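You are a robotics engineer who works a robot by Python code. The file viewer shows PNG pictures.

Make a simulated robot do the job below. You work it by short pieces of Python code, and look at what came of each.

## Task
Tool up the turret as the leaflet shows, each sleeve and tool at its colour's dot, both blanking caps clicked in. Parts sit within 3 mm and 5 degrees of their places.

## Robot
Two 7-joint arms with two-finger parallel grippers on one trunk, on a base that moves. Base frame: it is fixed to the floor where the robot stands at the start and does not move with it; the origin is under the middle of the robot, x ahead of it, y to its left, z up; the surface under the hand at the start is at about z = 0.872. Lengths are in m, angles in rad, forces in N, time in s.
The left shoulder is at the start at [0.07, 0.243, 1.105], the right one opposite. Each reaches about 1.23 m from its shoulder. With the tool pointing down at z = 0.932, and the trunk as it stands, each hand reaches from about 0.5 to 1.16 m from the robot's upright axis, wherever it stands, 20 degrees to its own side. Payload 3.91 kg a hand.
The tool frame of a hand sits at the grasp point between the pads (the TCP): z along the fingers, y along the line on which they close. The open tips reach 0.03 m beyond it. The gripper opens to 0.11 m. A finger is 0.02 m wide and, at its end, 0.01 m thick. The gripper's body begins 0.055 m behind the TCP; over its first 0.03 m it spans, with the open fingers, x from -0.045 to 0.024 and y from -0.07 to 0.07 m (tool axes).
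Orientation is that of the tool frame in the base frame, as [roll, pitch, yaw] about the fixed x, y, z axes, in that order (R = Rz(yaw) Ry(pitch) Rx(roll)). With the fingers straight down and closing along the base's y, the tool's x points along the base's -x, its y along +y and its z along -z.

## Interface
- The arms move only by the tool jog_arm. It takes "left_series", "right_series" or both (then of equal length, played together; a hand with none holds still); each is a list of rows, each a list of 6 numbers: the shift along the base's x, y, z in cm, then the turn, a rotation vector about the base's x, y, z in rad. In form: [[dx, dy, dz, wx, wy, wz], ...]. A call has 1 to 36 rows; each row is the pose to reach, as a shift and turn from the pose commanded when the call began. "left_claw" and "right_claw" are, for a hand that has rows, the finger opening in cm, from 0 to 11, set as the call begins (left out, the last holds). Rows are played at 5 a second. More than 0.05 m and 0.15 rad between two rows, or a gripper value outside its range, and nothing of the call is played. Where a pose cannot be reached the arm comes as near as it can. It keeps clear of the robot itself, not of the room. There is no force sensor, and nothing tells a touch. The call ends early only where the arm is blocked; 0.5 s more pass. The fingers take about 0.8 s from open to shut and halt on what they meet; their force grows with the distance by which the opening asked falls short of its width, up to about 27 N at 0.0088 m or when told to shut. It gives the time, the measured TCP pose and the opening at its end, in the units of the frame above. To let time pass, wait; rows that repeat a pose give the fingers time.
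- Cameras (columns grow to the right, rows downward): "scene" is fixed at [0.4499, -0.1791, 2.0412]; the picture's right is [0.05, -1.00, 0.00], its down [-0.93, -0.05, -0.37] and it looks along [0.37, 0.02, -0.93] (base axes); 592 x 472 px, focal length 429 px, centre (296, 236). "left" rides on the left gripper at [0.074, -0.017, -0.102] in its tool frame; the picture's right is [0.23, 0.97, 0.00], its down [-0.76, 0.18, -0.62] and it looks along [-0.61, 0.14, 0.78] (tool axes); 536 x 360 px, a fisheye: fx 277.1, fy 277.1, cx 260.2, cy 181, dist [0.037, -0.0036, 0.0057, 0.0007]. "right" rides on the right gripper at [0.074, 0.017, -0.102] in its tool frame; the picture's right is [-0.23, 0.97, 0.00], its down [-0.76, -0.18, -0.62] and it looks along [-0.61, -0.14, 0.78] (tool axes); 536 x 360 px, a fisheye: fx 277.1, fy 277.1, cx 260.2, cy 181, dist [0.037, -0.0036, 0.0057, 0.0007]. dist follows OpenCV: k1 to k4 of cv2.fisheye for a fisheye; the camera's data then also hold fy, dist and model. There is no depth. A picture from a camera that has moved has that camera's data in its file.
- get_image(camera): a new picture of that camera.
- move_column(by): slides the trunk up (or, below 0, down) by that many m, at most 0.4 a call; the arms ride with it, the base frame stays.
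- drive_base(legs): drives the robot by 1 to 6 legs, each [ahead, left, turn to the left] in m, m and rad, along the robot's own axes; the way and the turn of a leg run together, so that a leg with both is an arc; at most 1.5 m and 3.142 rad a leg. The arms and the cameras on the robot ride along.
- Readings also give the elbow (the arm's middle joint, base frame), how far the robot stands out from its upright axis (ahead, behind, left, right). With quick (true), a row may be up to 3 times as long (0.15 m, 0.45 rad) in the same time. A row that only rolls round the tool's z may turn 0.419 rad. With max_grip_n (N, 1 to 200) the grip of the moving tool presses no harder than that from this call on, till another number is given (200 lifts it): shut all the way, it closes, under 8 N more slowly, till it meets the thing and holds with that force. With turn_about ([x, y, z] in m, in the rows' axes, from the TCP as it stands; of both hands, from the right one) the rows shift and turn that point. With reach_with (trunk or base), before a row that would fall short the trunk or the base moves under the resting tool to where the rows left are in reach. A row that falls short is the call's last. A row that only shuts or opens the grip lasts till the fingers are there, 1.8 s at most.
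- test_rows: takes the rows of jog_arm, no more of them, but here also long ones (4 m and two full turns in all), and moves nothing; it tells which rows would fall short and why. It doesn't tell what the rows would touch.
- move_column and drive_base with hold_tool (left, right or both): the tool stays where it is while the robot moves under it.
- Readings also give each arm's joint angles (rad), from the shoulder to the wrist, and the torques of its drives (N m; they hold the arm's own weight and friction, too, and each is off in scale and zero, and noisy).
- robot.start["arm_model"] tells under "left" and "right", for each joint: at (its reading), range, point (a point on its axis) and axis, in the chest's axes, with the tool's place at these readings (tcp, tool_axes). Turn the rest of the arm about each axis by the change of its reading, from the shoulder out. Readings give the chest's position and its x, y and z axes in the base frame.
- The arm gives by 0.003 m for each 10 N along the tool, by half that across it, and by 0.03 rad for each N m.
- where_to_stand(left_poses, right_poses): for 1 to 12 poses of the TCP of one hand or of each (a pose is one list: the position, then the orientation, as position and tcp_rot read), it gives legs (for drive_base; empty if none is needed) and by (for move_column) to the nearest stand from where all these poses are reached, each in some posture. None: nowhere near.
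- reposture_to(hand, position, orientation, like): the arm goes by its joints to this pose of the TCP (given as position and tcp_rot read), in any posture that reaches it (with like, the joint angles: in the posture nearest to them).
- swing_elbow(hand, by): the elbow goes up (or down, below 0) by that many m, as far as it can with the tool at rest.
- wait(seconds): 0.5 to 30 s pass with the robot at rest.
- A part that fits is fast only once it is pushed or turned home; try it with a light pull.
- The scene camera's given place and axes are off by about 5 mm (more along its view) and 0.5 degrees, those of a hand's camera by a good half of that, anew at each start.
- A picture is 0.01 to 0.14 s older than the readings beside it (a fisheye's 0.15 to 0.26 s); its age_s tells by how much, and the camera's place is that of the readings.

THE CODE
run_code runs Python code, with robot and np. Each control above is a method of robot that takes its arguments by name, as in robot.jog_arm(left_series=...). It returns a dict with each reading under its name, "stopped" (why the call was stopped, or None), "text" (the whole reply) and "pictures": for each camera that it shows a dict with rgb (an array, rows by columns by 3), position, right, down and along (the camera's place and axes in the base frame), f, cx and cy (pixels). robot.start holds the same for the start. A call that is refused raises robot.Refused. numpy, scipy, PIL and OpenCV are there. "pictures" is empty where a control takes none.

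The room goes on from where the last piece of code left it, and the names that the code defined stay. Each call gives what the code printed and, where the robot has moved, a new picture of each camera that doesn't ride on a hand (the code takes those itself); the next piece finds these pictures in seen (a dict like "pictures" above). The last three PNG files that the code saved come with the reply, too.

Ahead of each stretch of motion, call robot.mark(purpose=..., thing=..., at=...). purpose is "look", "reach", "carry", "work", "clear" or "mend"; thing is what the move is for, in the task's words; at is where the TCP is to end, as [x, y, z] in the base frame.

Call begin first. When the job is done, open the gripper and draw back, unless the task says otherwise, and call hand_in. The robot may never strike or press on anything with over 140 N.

Request:
begin()

```text
The code runs in /workdir/runs/start0.
time_s: 0.0
left_position: [0.7336, 0.3753, 1.1405]
left_tcp_rot: [3.141, -0.002, -3.141]
left_width: 0.1101
left_joint angles: [1.56, 1.0, -1.103, 1.803, 1.672, -2.012, 0.824]
left_joint torques: [29.61, -0.04, 16.99, -2.49, 0.06, 0.06, 0.0]
left_elbow: [0.3919, 0.6777, 1.1205]
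right_position: [0.6726, -0.288, 1.153]
right_tcp_rot: [3.141, -0.002, -3.141]
right_width: 0.11
right_joint angles: [1.587, 0.948, -1.094, 1.962, -1.37, 2.012, -2.08]
right_joint torques: [59.57, 1.56, 21.37, -3.6, -0.11, 0.09, 0.3]
right_elbow: [0.4122, -0.6617, 1.1258]
trunk travel left (down, up): [-0.55, 0.39]
robot x, y, heading: [-0.0002, -0.0032, -0.001]
stands out: [0.8, 0.27, 0.775, 0.757]
chest position: [0.0094, 0.0001, 1.1047]
chest axes: [[1.0, 0.0, -0.0091], [0.0, 1.0, -0.0004], [0.0091, 0.0004, 1.0]]
at 0 s; pictures: scene
```

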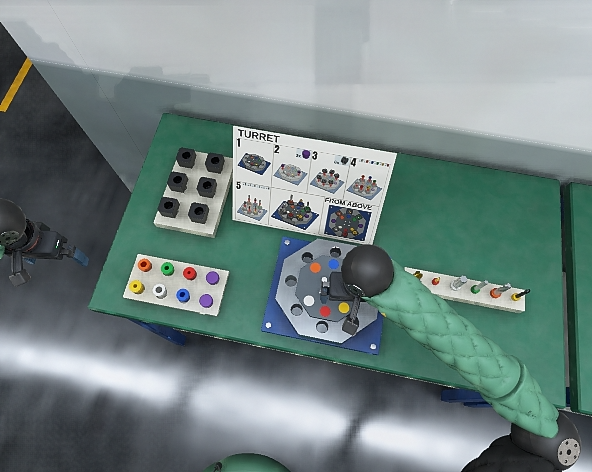

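```python
from PIL import Image
import cv2, json
print(robot.start.keys())
print(json.dumps(robot.start['arm_model'], default=str)[:4000])
pics={}
for c in ['scene','left','right']:
    r=robot.get_image(camera=c)
    p=r['pictures'][c]
    pics[c]=p
    print(c,{k:v for k,v in p.items() if k!='rgb'})
    Image.fromarray(p['rgb']).resize((p['rgb'].shape[1]*2,p['rgb'].shape[0]*2),Image.LANCZOS).save(f'{c}.png')
print(r['text'])
```

```text
dict_keys(['stopped', 'text', 'time_s', 'left_position', 'left_tcp_rot', 'left_width', 'left_joint angles', 'left_joint torques', 'left_elbow', 'right_position', 'right_tcp_rot', 'right_width', 'right_joint angles', 'right_joint torques', 'right_elbow', 'trunk travel left (down, up)', 'robot x, y, heading', 'stands out', 'chest position', 'chest axes', 'pictures', 'arm_model'])
{"left": {"at": [1.56085, 0.99972, -1.10375, 1.80327, 1.67133, -2.01236, 0.82397], "range": [[-1.15192, 2.96706], [-0.40143, 2.56563], [-2.56563, 2.56563], [0.03491, 2.51327], [-2.86234, 2.86234], [-2.00713, 2.00713], [-3.00197, 3.00197]], "point": [[0.0599, 0.1555, 0.0013], [0.0599, 0.2421, 0.0014], [0.1476, 0.3786, 0.0014], [0.3802, 0.6792, 0.018], [0.5031, 0.5994, 0.0917], [0.7091, 0.3741, 0.2402], [0.71, 0.3742, 0.1852]], "axis": [[0.0, -1.0, -0.0004], [0.0008, -0.0004, 1.0], [-0.5405, -0.8413, 0.0002], [0.3781, -0.2431, -0.8933], [-0.6069, 0.6636, -0.4374], [-0.7336, -0.6795, -0.0131], [-0.0172, -0.0008, 0.9999]], "slides": [false, false, false, false, false, false, false], "tcp": [0.7123, 0.3743, 0.0502], "tool_axes": [[-0.9999, -0.0002, -0.0172], [-0.0002, 1.0, 0.0008], [0.0172, 0.0008, -0.9999]]}, "right": {"at": [1.58598, 0.94754, -1.09519, 1.96227, -1.37026, 2.01167, -2.08113], "range": [[-1.15192, 2.96706], [-0.40143, 2.56563], [-2.56563, 2.56563], [0.03491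, 2.51327], [-2.86234, 2.86234], [-2.00713, 2.00713], [-3.00197, 3.00197]], "point": [[0.0599, -0.1563, 0.0012], [0.0599, -0.2429, 0.0012], [0.1546, -0.3746, 0.0035], [0.4019, -0.6628, 0.0263], [0.5013, -0.5572, 0.1029], [0.6487, -0.2893, 0.2503], [0.6497, -0.2893, 0.1953]], "axis": [[0.0, -1.0, -0.0004], [0.0242, 0.0004, -0.9997], [0.5835, -0.812, 0.0139], [-0.3933, -0.2676, 0.8796], [0.4342, 0.7893, 0.4342], [-0.8725, 0.4883, -0.0151], [0.0172, -0.0001, -0.9999]], "slides": [false, false, false, false, false, false, false], "tcp": [0.652, -0.2893, 0.0603], "tool_axes": [[-0.9999, -0.0002, -0.0172], [-0.0002, 1.0, -0.0001], [0.0172, -0.0001, -0.9999]]}}
scene {'position': array([ 0.4499, -0.1791,  2.0412]), 'right': array([ 0.0518, -0.9987,  0.    ]), 'down': array([-0.9284, -0.0481, -0.3686]), 'along': array([ 0.3681,  0.0191, -0.9296]), 'f': 429.2, 'cx': 296.0, 'cy': 236.0, 'age_s': 0.128}
left {'position': array([0.6604, 0.3592, 1.2443]), 'right': array([-2.268e-01,  9.739e-01,  3.000e-04]), 'down': array([0.7616, 0.1772, 0.6234]), 'along': array([ 0.6071,  0.1417, -0.782 ]), 'f': 277.1, 'cx': 260.2, 'cy': 181.0, 'fy': 277.1, 'dist': array([ 0.037 , -0.0036,  0.0057,  0.0007]), 'model': 'fisheye', 'age_s': 0.222}
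right {'position': array([ 0.5986, -0.271 ,  1.2553]), 'right': array([ 2.270e-01,  9.739e-01, -8.000e-04]), 'down': array([ 0.763 , -0.1773,  0.6215]), 'along': array([ 0.6052, -0.1418, -0.7834]), 'f': 277.1, 'cx': 260.2, 'cy': 181.0, 'fy': 277.1, 'dist': array([ 0.037 , -0.0036,  0.0057,  0.0007]), 'model': 'fisheye', 'age_s': 0.169}
taken
at 0 s; pictures: scene.png, left.png, right.png
```

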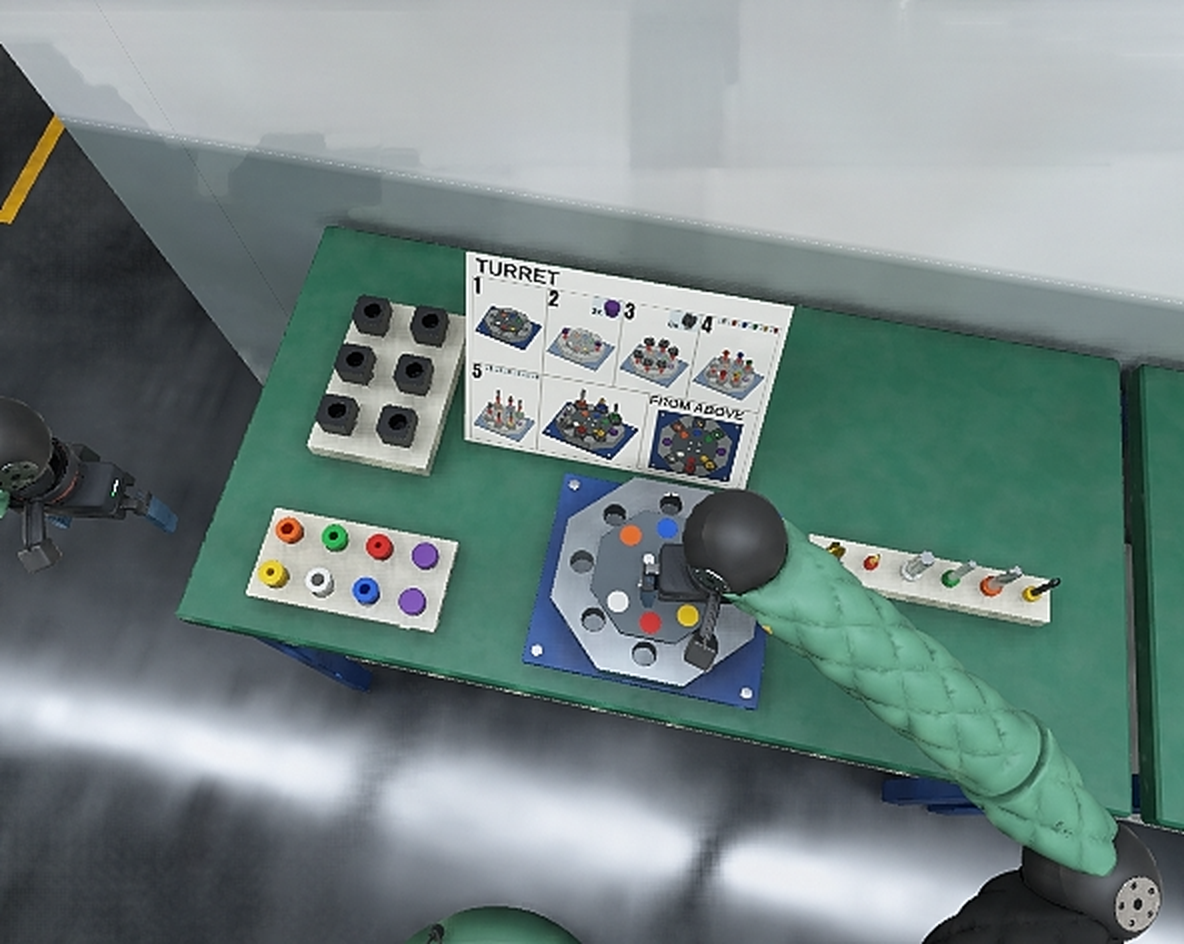

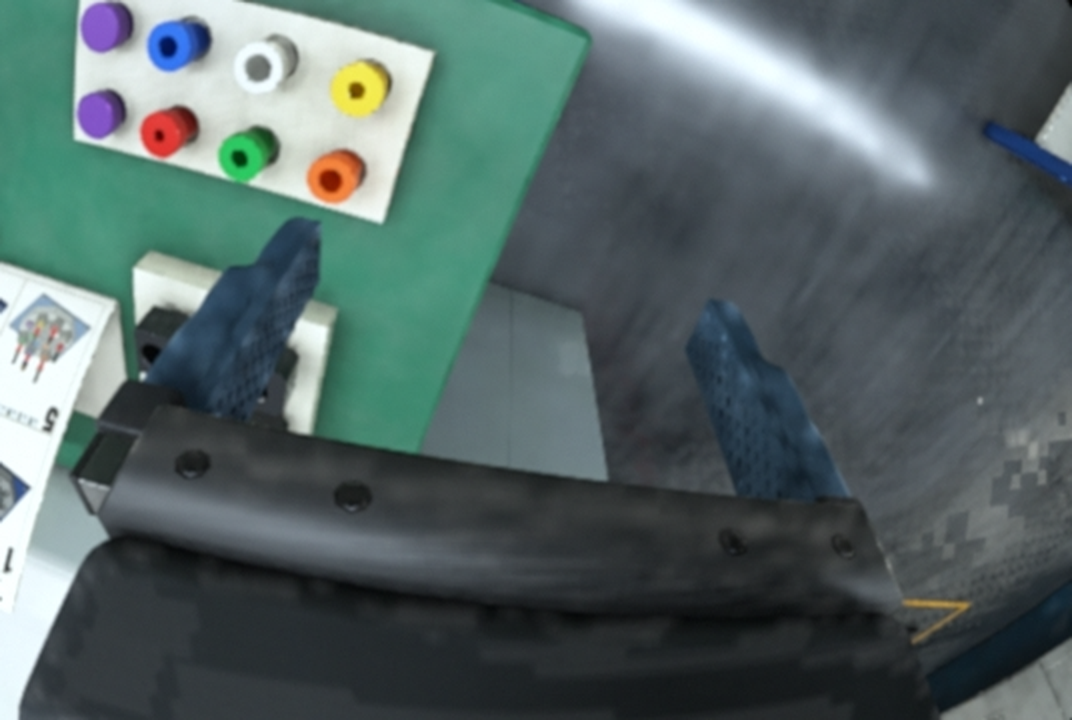

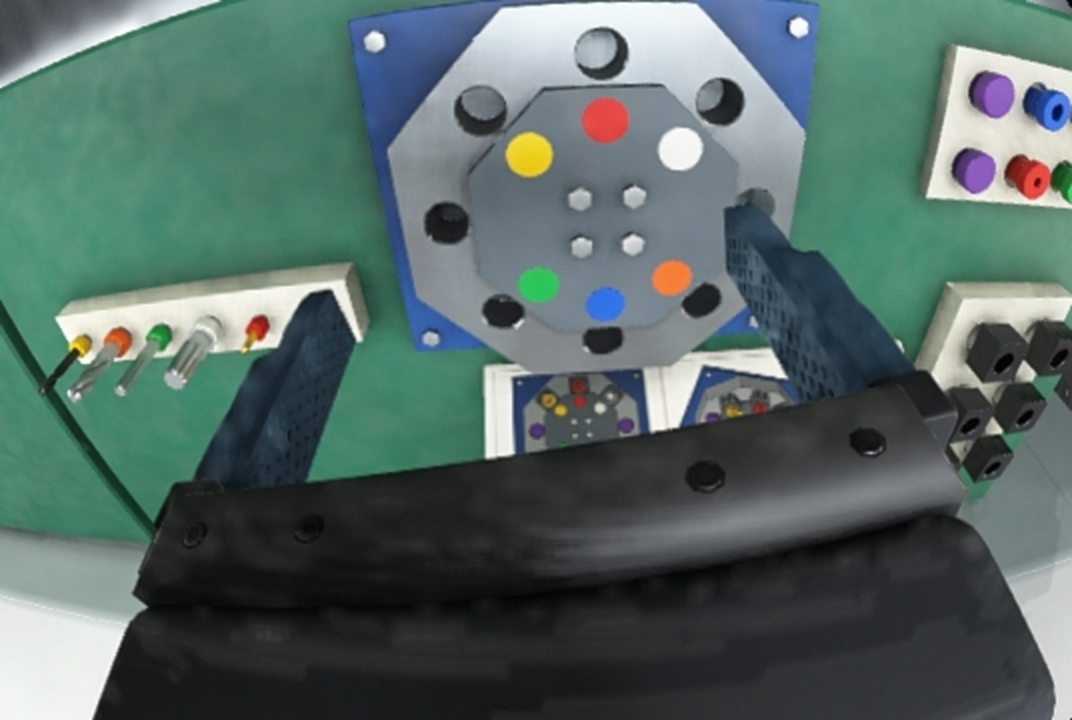

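```python
def avg(c,n=6):
    ims=[]
    for i in range(n):
        p=robot.get_image(camera=c)['pictures'][c]
        ims.append(p['rgb'].astype(float))
    p=dict(p); p['rgb']=np.mean(ims,0).clip(0,255).astype(np.uint8)
    p['sd']=np.std(ims,0).mean()
    return p
def crop(p,x0,y0,x1,y1,s,name,rot=0):
    im=Image.fromarray(p['rgb'][y0:y1,x0:x1]).resize(((x1-x0)*s,(y1-y0)*s),Image.BICUBIC)
    if rot: im=im.rotate(rot,expand=True)
    im.save(name)
S0=avg('scene'); print(S0['sd'])
L0=avg('left'); R0=avg('right'); print(L0['sd'],R0['sd'])
crop(S0,225,120,405,250,8,'a.png')
crop(S0,110,135,250,325,6,'b.png')
crop(S0,390,255,540,325,8,'c.png')
```

```text
0.6623545710388131
5.063877821263917 3.0860380746869396
at 0 s; pictures: a.png, b.png, c.png
```

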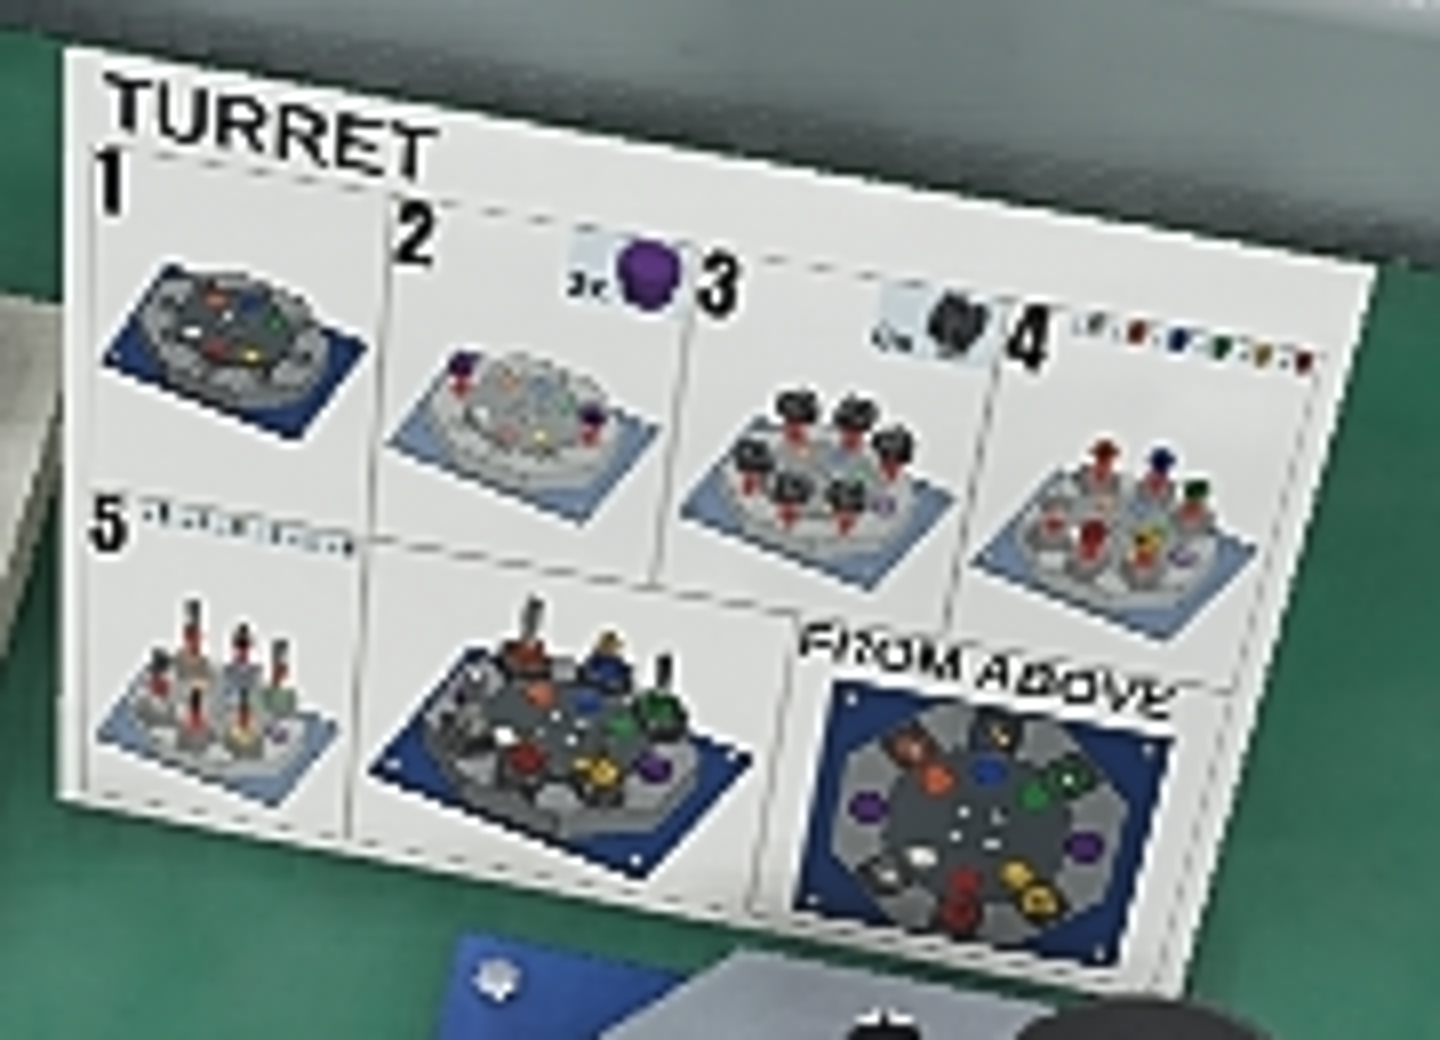

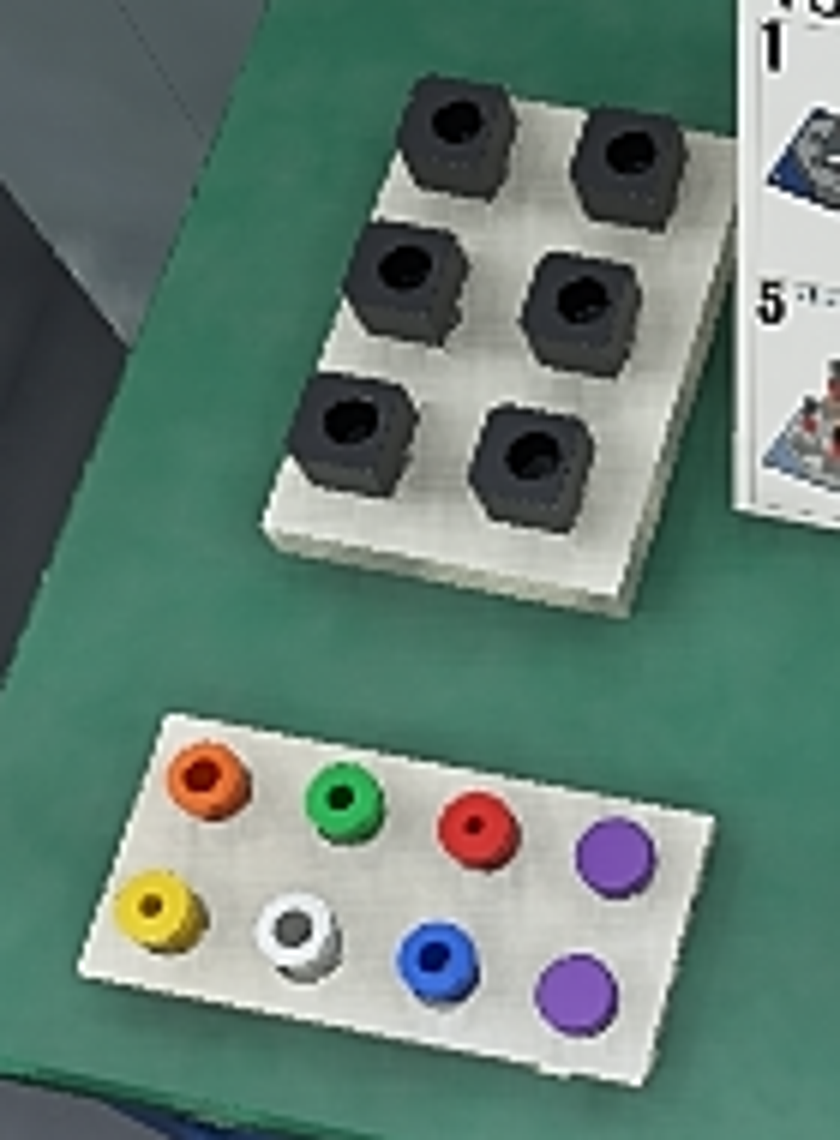

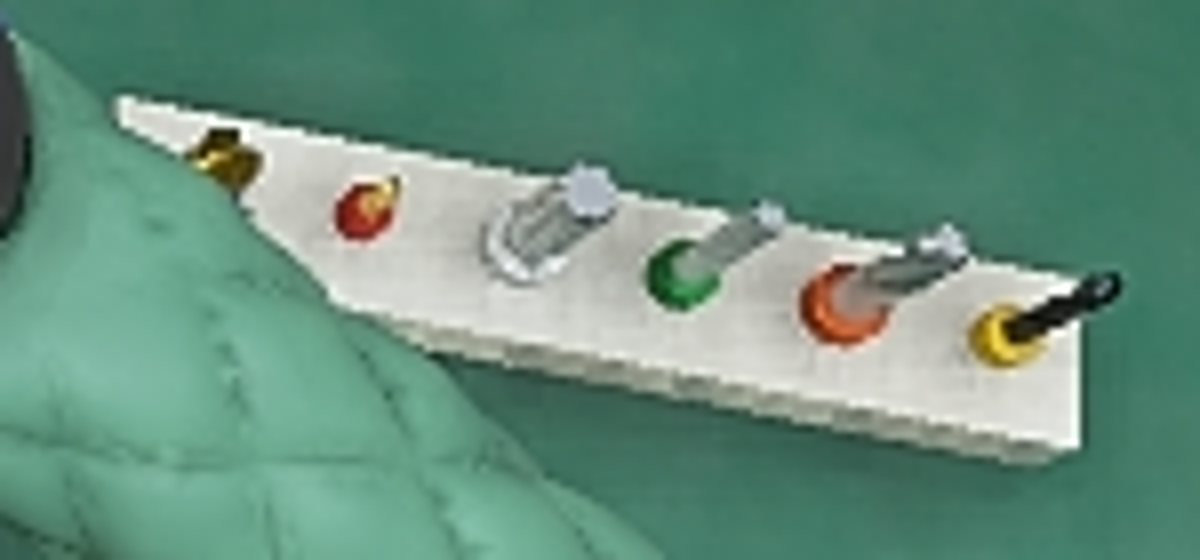

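```python
crop(R0,165,0,425,235,5,'a.png',180)
crop(R0,10,120,200,215,7,'b.png',180)
crop(L0,0,0,230,230,5,'c.png',180)
```

```text
at 0 s; pictures: a.png, b.png, c.png
```

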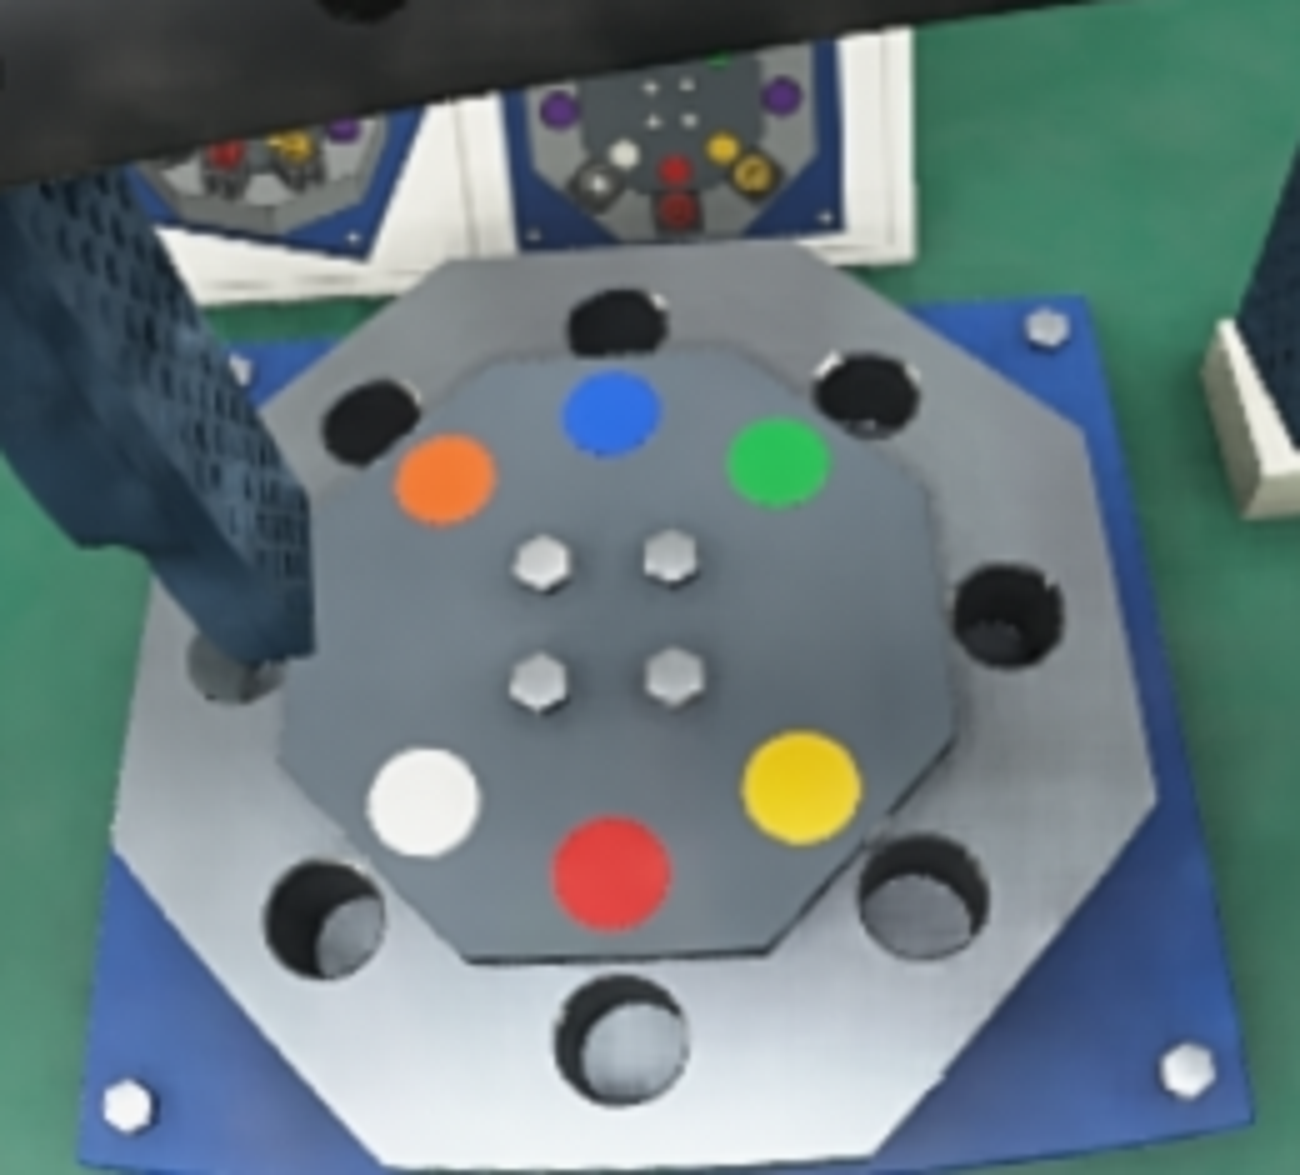

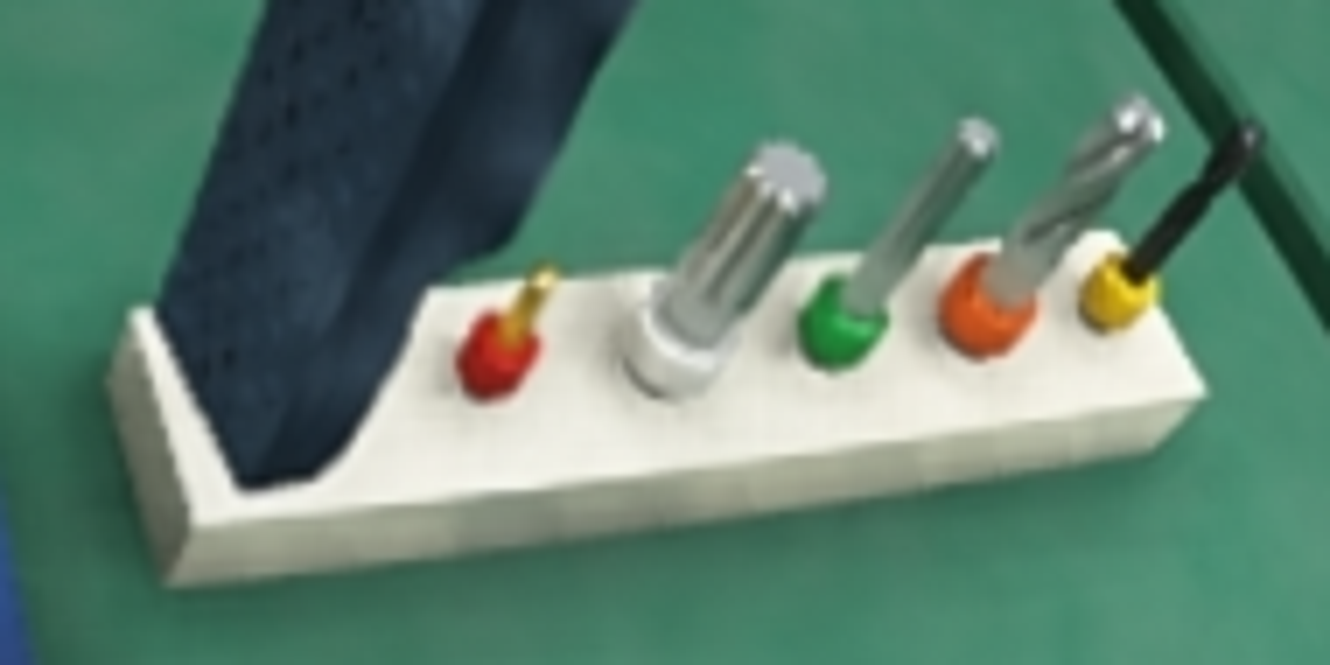

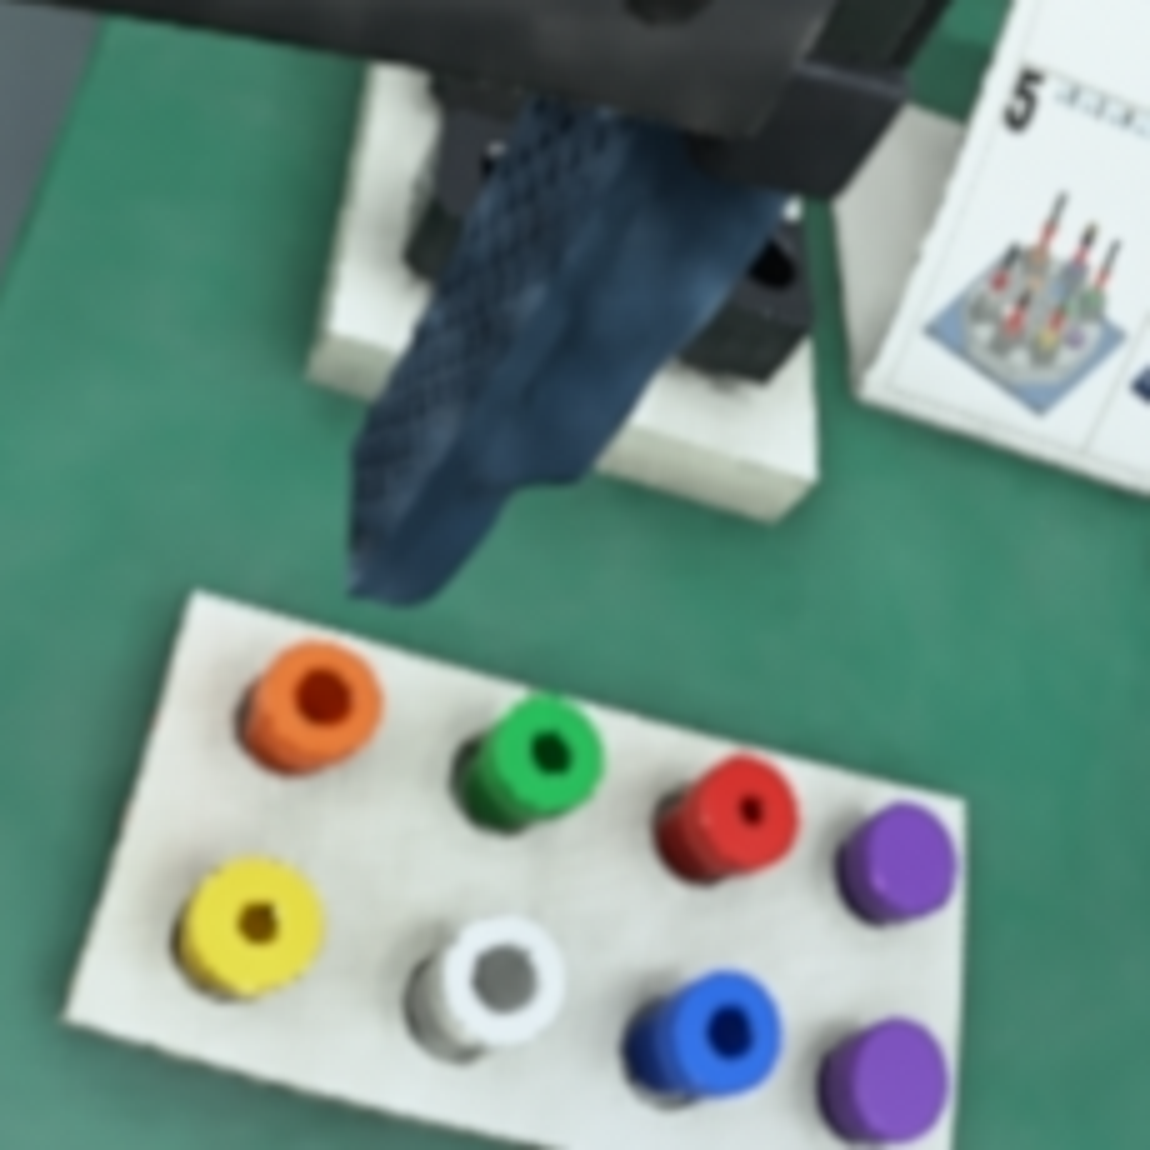

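```python
from scipy.spatial.transform import Rotation as Rot
from scipy.optimize import least_squares
np.set_printoptions(precision=4,suppress=True,linewidth=160)
def camR(p):
    R=np.array([p['right'],p['down'],p['along']],float).T
    u,s,vt=np.linalg.svd(R); return u@vt
def ray(p,uv):
    uv=np.atleast_2d(np.array(uv,float))
    x=(uv[:,0]-p['cx'])/p['f']; y=(uv[:,1]-p['cy'])/p.get('fy',p['f'])
    if p.get('model')=='fisheye':
        td=np.hypot(x,y); th=td.copy(); k=p['dist']
        for i in range(20):
            th=td/(1+k[0]*th**2+k[1]*th**4+k[2]*th**6+k[3]*th**8)
        s=np.sin(th)/np.maximum(td,1e-9)
        d=np.c_[x*s,y*s,np.cos(th)]
    else:
        d=np.c_[x,y,np.ones_like(x)]; d/=np.linalg.norm(d,axis=1)[:,None]
    return d@camR(p).T
def proj(p,X):
    X=np.atleast_2d(np.array(X,float))
    c=(X-p['position'])@camR(p)
    if p.get('model')=='fisheye':
        r=np.hypot(c[:,0],c[:,1]); th=np.arctan2(r,c[:,2]); k=p['dist']
        td=th*(1+k[0]*th**2+k[1]*th**4+k[2]*th**6+k[3]*th**8)
        s=td/np.maximum(r,1e-12)
        return np.c_[p['cx']+p['f']*c[:,0]*s,p['cy']+p['fy']*c[:,1]*s]
    return np.c_[p['cx']+p['f']*c[:,0]/c[:,2],p['cy']+p['f']*c[:,1]/c[:,2]]
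def onz(p,uv,z):
    d=ray(p,uv); t=(z-p['position'][2])/d[:,2]
    return p['position']+d*t[:,None]
def tri(obs):
    A=np.zeros((3,3)); b=np.zeros(3)
    for p,uv in obs:
        d=ray(p,uv)[0]; M=np.eye(3)-np.outer(d,d); A+=M; b+=M@p['position']
    X=np.linalg.solve(A,b)
    return X,[np.round(proj(p,X)[0]-uv,2) for p,uv in obs]
def ortho(p,z,x0,x1,y0,y1,res=0.0005,name=None,interp=cv2.INTER_CUBIC):
    xs=np.arange(x1,x0,-res); ys=np.arange(y1,y0,-res)
    Xg,Yg=np.meshgrid(xs,ys,indexing='ij')
    uv=proj(p,np.c_[Xg.ravel(),Yg.ravel(),np.full(Xg.size,z)]).astype(np.float32)
    im=cv2.remap(p['rgb'],uv[:,0].reshape(Xg.shape),uv[:,1].reshape(Xg.shape),interp)
    if name: Image.fromarray(im).save(name)
    return im
def blob(p,uv,rad,tol=45):
    im=p['rgb'].astype(float); u,v=int(round(uv[0])),int(round(uv[1]))
    c=im[v-1:v+2,u-1:u+2].reshape(-1,3).mean(0)
    d=np.linalg.norm(im-c,axis=2)
    yy,xx=np.mgrid[:im.shape[0],:im.shape[1]]
    m=((d<tol)&(np.hypot(xx-u,yy-v)<rad)).astype(np.uint8)
    n,l=cv2.connectedComponents(m); m=l==l[v,u]
    return np.array([xx[m].mean(),yy[m].mean()]),m.sum()
sd={'orange':(315,267.5),'blue':(333.5,264),'white':(308.7,300.5),'red':(324.7,311),'yellow':(343.5,307.7)}
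rd={'orange':(336,139),'blue':(302.5,151.5),'white':(340,74),'red':(302.5,60),'yellow':(264.5,77.5),'green':(269,142)}
for k in sd:
    a,n=blob(S0,sd[k],9,70); b,m=blob(R0,rd[k],16,70)
    print(k,a,n,b,m,tri([(S0,a),(R0,b)]))
# caps and sleeves
sc={'capA':(212.5,278),'capB':(206,300.7)}
lc={'capA':(49.5,57.5),'capB':(52.5,13.5)}
rc={'capA':(487,85.5),'capB':(496,46.5)}
for k in sc: print(k,tri([(S0,sc[k]),(L0,lc[k]),(R0,rc[k])]))
for k,s,l in [('orange',(143.5,264.2),(164.8,90.3)),('green',(166.5,267.5),(119.5,79.2)),('red',(188.5,272),(79.3,67.7)),('yellow',(134.7,285.7),(177.8,45)),('white',(158.5,289.2),(128.7,34)),('blue',(182,294.2),(83.5,23.2))]:
    print(k,tri([(S0,s),(L0,l)]))
ortho(S0,0.872,0.45,1.2,-0.9,0.35,0.001,'a.png');
```

```text
orange [314.8718 267.2436] 78 [335.3898 138.5079] 254 (array([ 0.8026, -0.2121,  0.9272]), [array([-0.,  0.]), array([-0.01,  0.01])])
blue [333.0889 263.6556] 90 [302.2889 151.8519] 270 (array([ 0.8158, -0.261 ,  0.9253]), [array([-0.13,  0.04]), array([-0.22,  0.13])])
white [308.5287 300.4483] 87 [339.8179  73.9972] 357 (array([ 0.7095, -0.1987,  0.9322]), [array([ 0.07, -0.14]), array([ 0.08, -0.31])])
red [324.7143 310.9011] 91 [302.2624  59.6931] 404 (array([ 0.6829, -0.2415,  0.9367]), [array([ 0.03, -0.07]), array([ 0.02, -0.16])])
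yellow [343.5342 306.9863] 73 [264.3296  77.0665] 361 (array([ 0.6951, -0.2893,  0.937 ]), [array([-0.25,  0.13]), array([-0.45,  0.42])])
capA (array([0.7741, 0.0706, 0.8877]), [array([ 0.07, -1.76]), array([ 0.44, -4.46]), array([0.11, 1.08])])
capB (array([0.7087, 0.0801, 0.8871]), [array([ 0.2 , -1.53]), array([ 0.73, -4.67]), array([-0.06,  1.55])])
orange (array([0.7987, 0.2639, 0.9052]), [array([-0.19, -1.73]), array([ 0.02, -3.66])])
green (array([0.7925, 0.1985, 0.9045]), [array([-0.1 , -1.67]), array([ 0.08, -3.43])])
red (array([0.7824, 0.1354, 0.9049]), [array([-0.03, -1.58]), array([ 0.12, -3.14])])
yellow (array([0.7365, 0.2758, 0.9046]), [array([ 0.2, -1.7]), array([ 0.71, -3.67])])
white (array([0.7305, 0.2098, 0.9031]), [array([ 0.21, -1.68]), array([ 0.63, -3.56])])
blue (array([0.7201, 0.1436, 0.9037]), [array([ 0.25, -1.78]), array([ 0.59, -3.65])])
at 0 s; pictures: a.png
```

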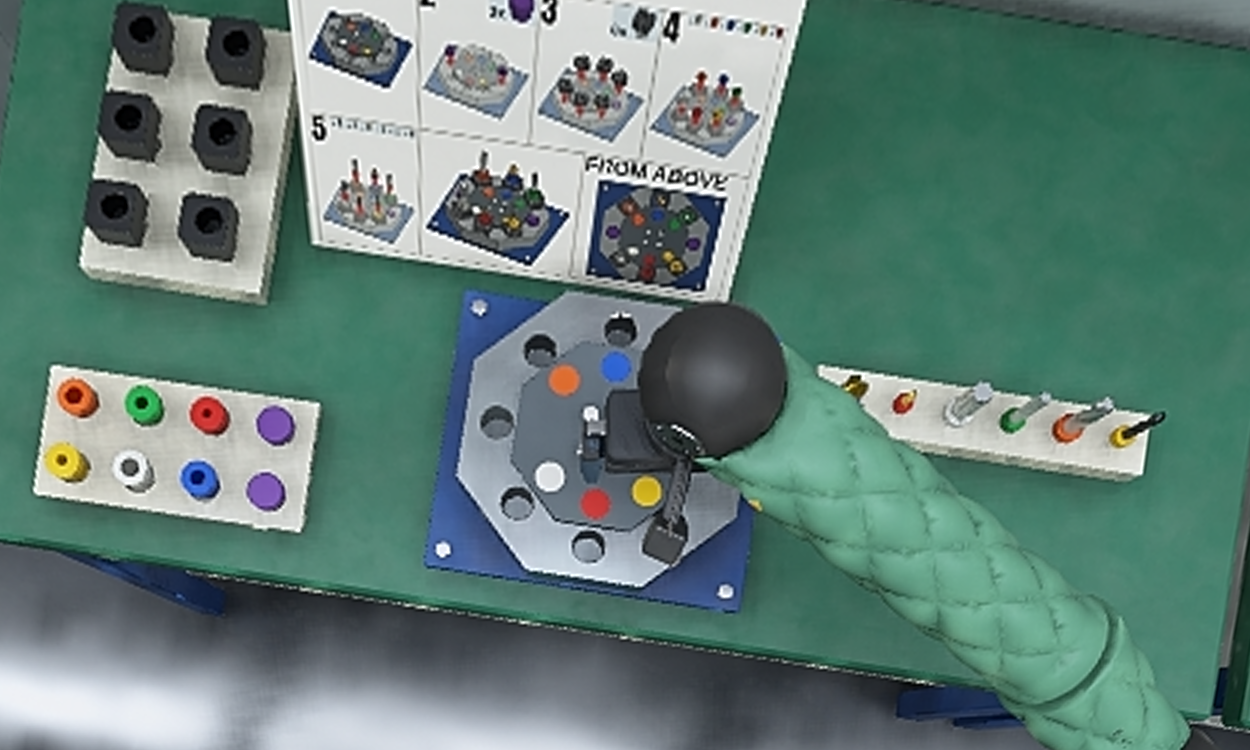

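```python
crop(R0,440,120,536,250,9,'a.png',180)
crop(R0,230,175,420,235,8,'b.png',180)
hs={'FL':(185.5,155),'FR':(214.5,160),'ML':(177,179.3),'MR':(206.7,184.5),'NL':(168,205),'NR':(198.3,210.5)}
for k,v in hs.items(): print(k,onz(S0,v,0.935))
print('NR',tri([(S0,hs['NR']),(R0,(505,177))]))
print('leaflet BL',tri([(S0,(232.3,219.5)),(L0,(58,150))]))
print('leaflet BR',tri([(S0,(372.5,245)),(R0,(242,182.5))]))
print('leaflet TL',tri([(S0,(233,125.7)),(L0,(6,304))]))
print('rack corner',tri([(S0,(213,233.8)),(L0,(66,134)),(R0,(473.5,146))]), tri([(S0,(214,237)),(L0,(75,125.5))]))
def dn(yaw): return [np.pi,0,np.pi+yaw]
Y0=np.radians(-8.5)
lp=[[1.125,0.186,0.95]+dn(Y0),[1.125,0.186,1.03]+dn(Y0),[0.71,0.08,0.91]+dn(Y0-np.pi/2),[0.736,0.276,0.92]+dn(Y0),[0.645,-0.235,1.03]+dn(Y0),[0.735,-0.355,0.95]+dn(Y0-np.pi/2),[0.855,-0.265,1.03]+dn(Y0)]
rp=[[0.78,-0.48,0.97]+dn(Y0),[0.74,-0.74,1.05]+dn(Y0),[0.645,-0.235,1.08]+dn(Y0),[0.84,-0.19,1.08]+dn(Y0)]
r=robot.where_to_stand(left_poses=lp,right_poses=rp); print(r['text'])
```

```text
FL [[1.1316 0.1878 0.935 ]]
FR [[1.1188 0.0989 0.935 ]]
ML [[1.0481 0.2006 0.935 ]]
MR [[1.0355 0.1116 0.935 ]]
NL [[0.9641 0.2134 0.935 ]]
NR [[0.9513 0.1247 0.935 ]]
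NR (array([0.9471, 0.1268, 0.9351]), [array([-0.95,  1.32]), array([-1.13,  2.07])])
leaflet BL (array([0.9622, 0.0395, 0.8668]), [array([-0.38, -1.3 ]), array([-0.39, -2.11])])
leaflet BR (array([ 0.9032, -0.3793,  0.855 ]), [array([-0.74, -0.19]), array([-1.19,  0.04])])
leaflet TL (array([1.1118, 0.0187, 1.1221]), [array([-0.58, -0.82]), array([-0.65, -1.3 ])])
rack corner (array([0.9074, 0.0822, 0.879 ]), [array([ 1.77, -0.86]), array([ 2.05, -5.27]), array([2.57, 3.29])]) (array([0.9042, 0.0876, 0.864 ]), [array([-0.27, -1.25]), array([-0.26, -2.15])])
legs: [[0.225, -0.15, 0.0]]
by: 0.0
at 0 s; pictures: scene, a.png, b.png
```

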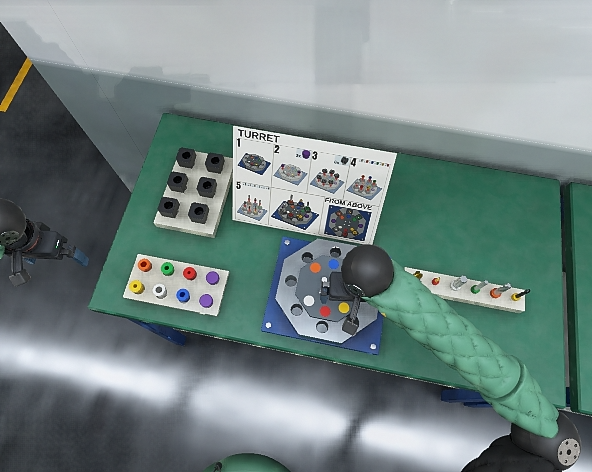

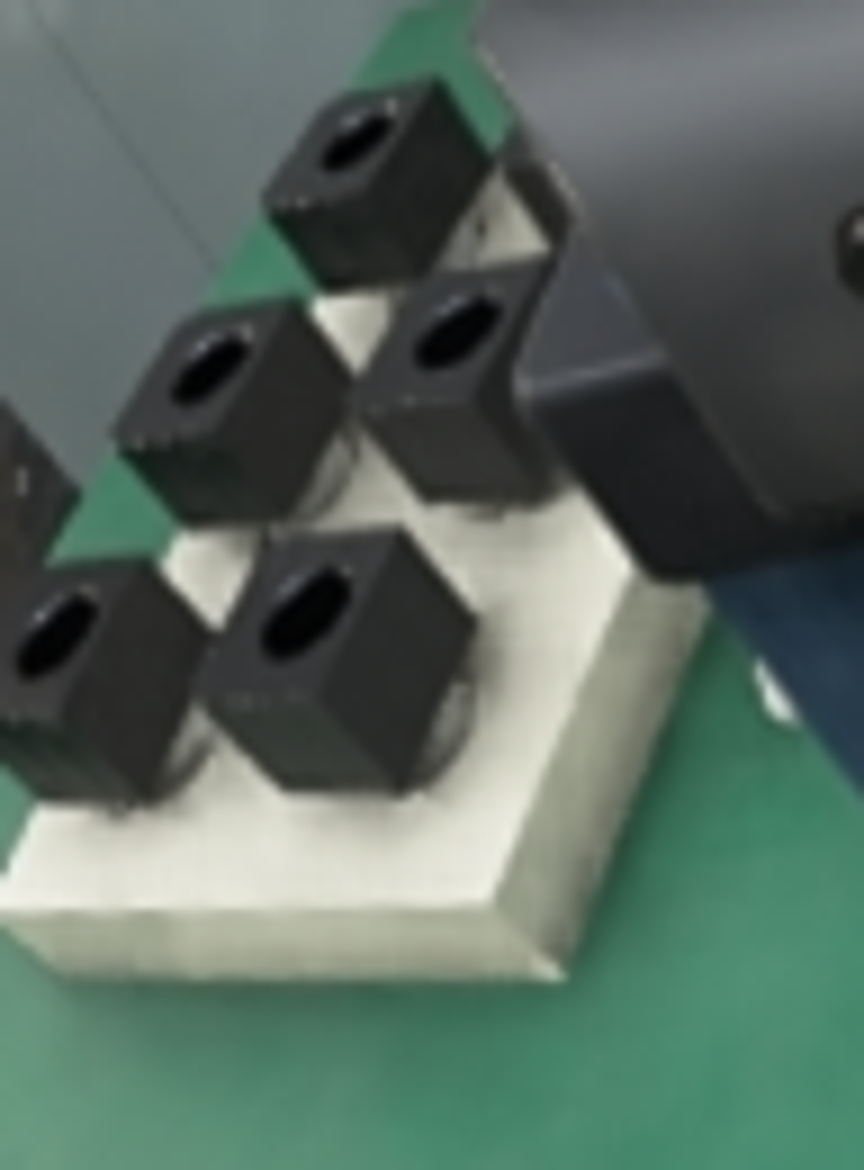

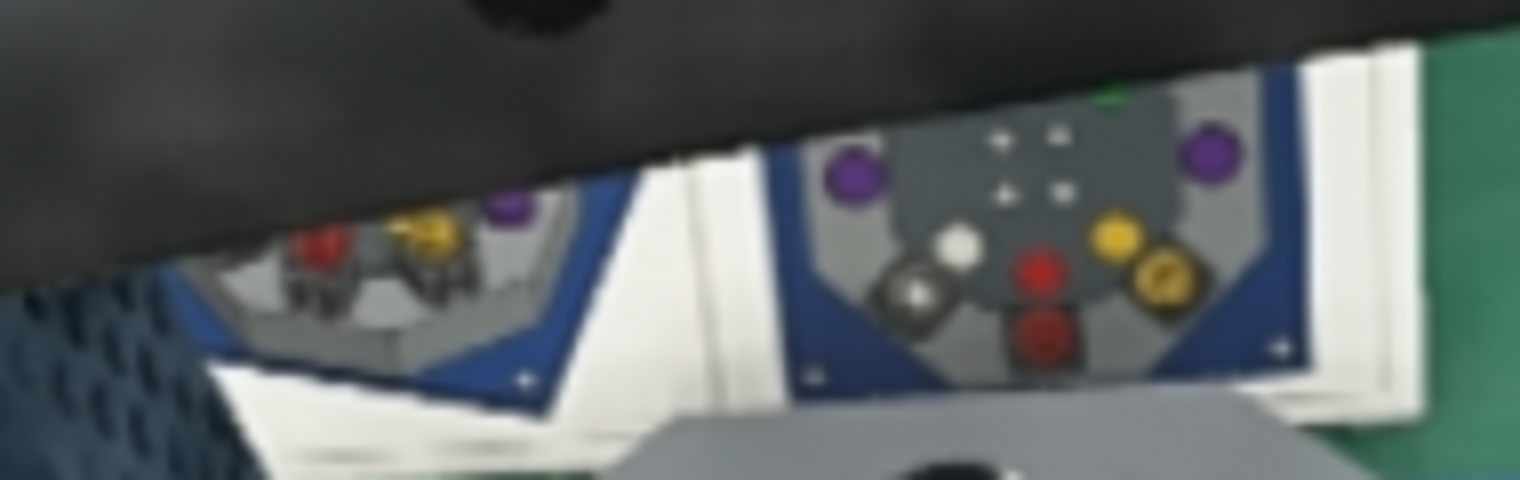

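```python
r=robot.get_image(camera='left'); print({k:v for k,v in r.items() if k not in('pictures','text')})
robot.mark(purpose='reach',thing='turret and parts racks',at=[0.874,0.325,1.14])
r=robot.drive_base(legs=[[0.14,-0.05,0.0]])
print(r['text'])
last=r
L1=avg('left'); R1=avg('right'); S1=avg('scene',3)
for p in (L1,R1): print({k:v for k,v in p.items() if k in('position','right','down','along')})
crop(L1,0,0,536,360,2,'a.png',180); crop(R1,0,0,536,360,2,'b.png',180)
```

```text
{'stopped': None, 'taken': ''}
time_s: 2.5
left_position: [0.8791, 0.3276, 1.1401]
left_tcp_rot: [-3.141, -0.003, -3.136]
left_width: 0.1101
left_joint angles: [1.56, 0.998, -1.105, 1.803, 1.672, -2.012, 0.824]
left_joint torques: [31.33, 2.84, 15.92, -1.22, 0.36, -0.18, 0.18]
left_elbow: [0.5326, 0.6315, 1.1203]
right_position: [0.8211, -0.3371, 1.1517]
right_tcp_rot: [-3.141, -0.004, -3.136]
right_width: 0.11
right_joint angles: [1.585, 0.948, -1.096, 1.962, -1.37, 2.012, -2.08]
right_joint torques: [60.04, 2.49, 20.55, -3.31, 0.03, 0.17, 0.38]
right_elbow: [0.5615, -0.7118, 1.1264]
trunk travel left (down, up): [-0.55, 0.39]
robot x, y, heading: [0.1463, -0.0507, 0.008]
stands out: [0.801, 0.27, 0.774, 0.757]
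chest position: [0.1562, -0.0508, 1.1032]
chest axes: [[0.9999, 0.0047, -0.0096], [-0.0048, 1.0, -0.0002], [0.0096, 0.0003, 1.0]]
{'position': array([0.8061, 0.3103, 1.2431]), 'right': array([-0.2328,  0.9725,  0.0009]), 'down': array([0.762 , 0.1817, 0.6216]), 'along': array([ 0.6043,  0.1454, -0.7834])}
{'position': array([ 0.7464, -0.3196,  1.2544]), 'right': array([ 0.2218,  0.975 , -0.0026]), 'down': array([ 0.7649, -0.1724,  0.6206]), 'along': array([ 0.6047, -0.1396, -0.7841])}
at 2 s; pictures: scene, a.png, b.png
```

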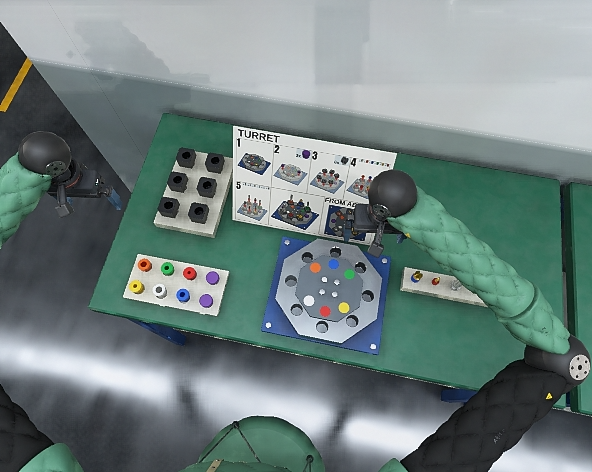

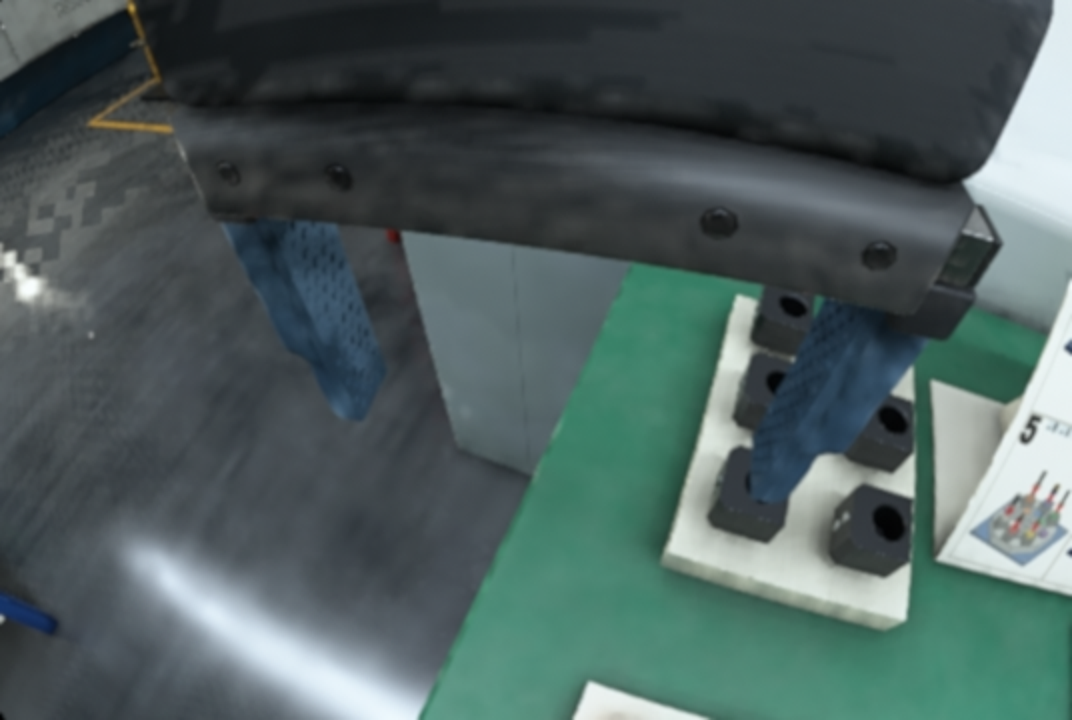

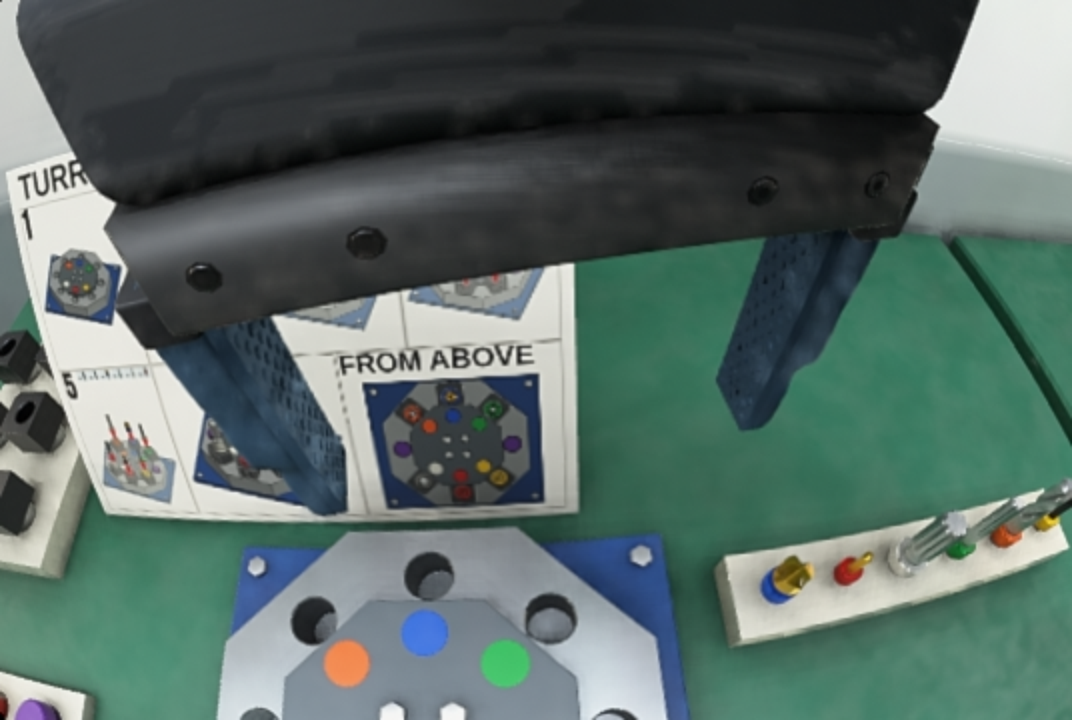

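```python
L1=avg('left',16); R1=avg('right',12)
crop(L1,65,40,200,225,6,'a.png',180)
crop(R1,250,95,370,195,10,'b.png',180)
crop(R1,0,25,190,135,7,'c.png',180)
```

```text
at 2 s; pictures: a.png, b.png, c.png
```

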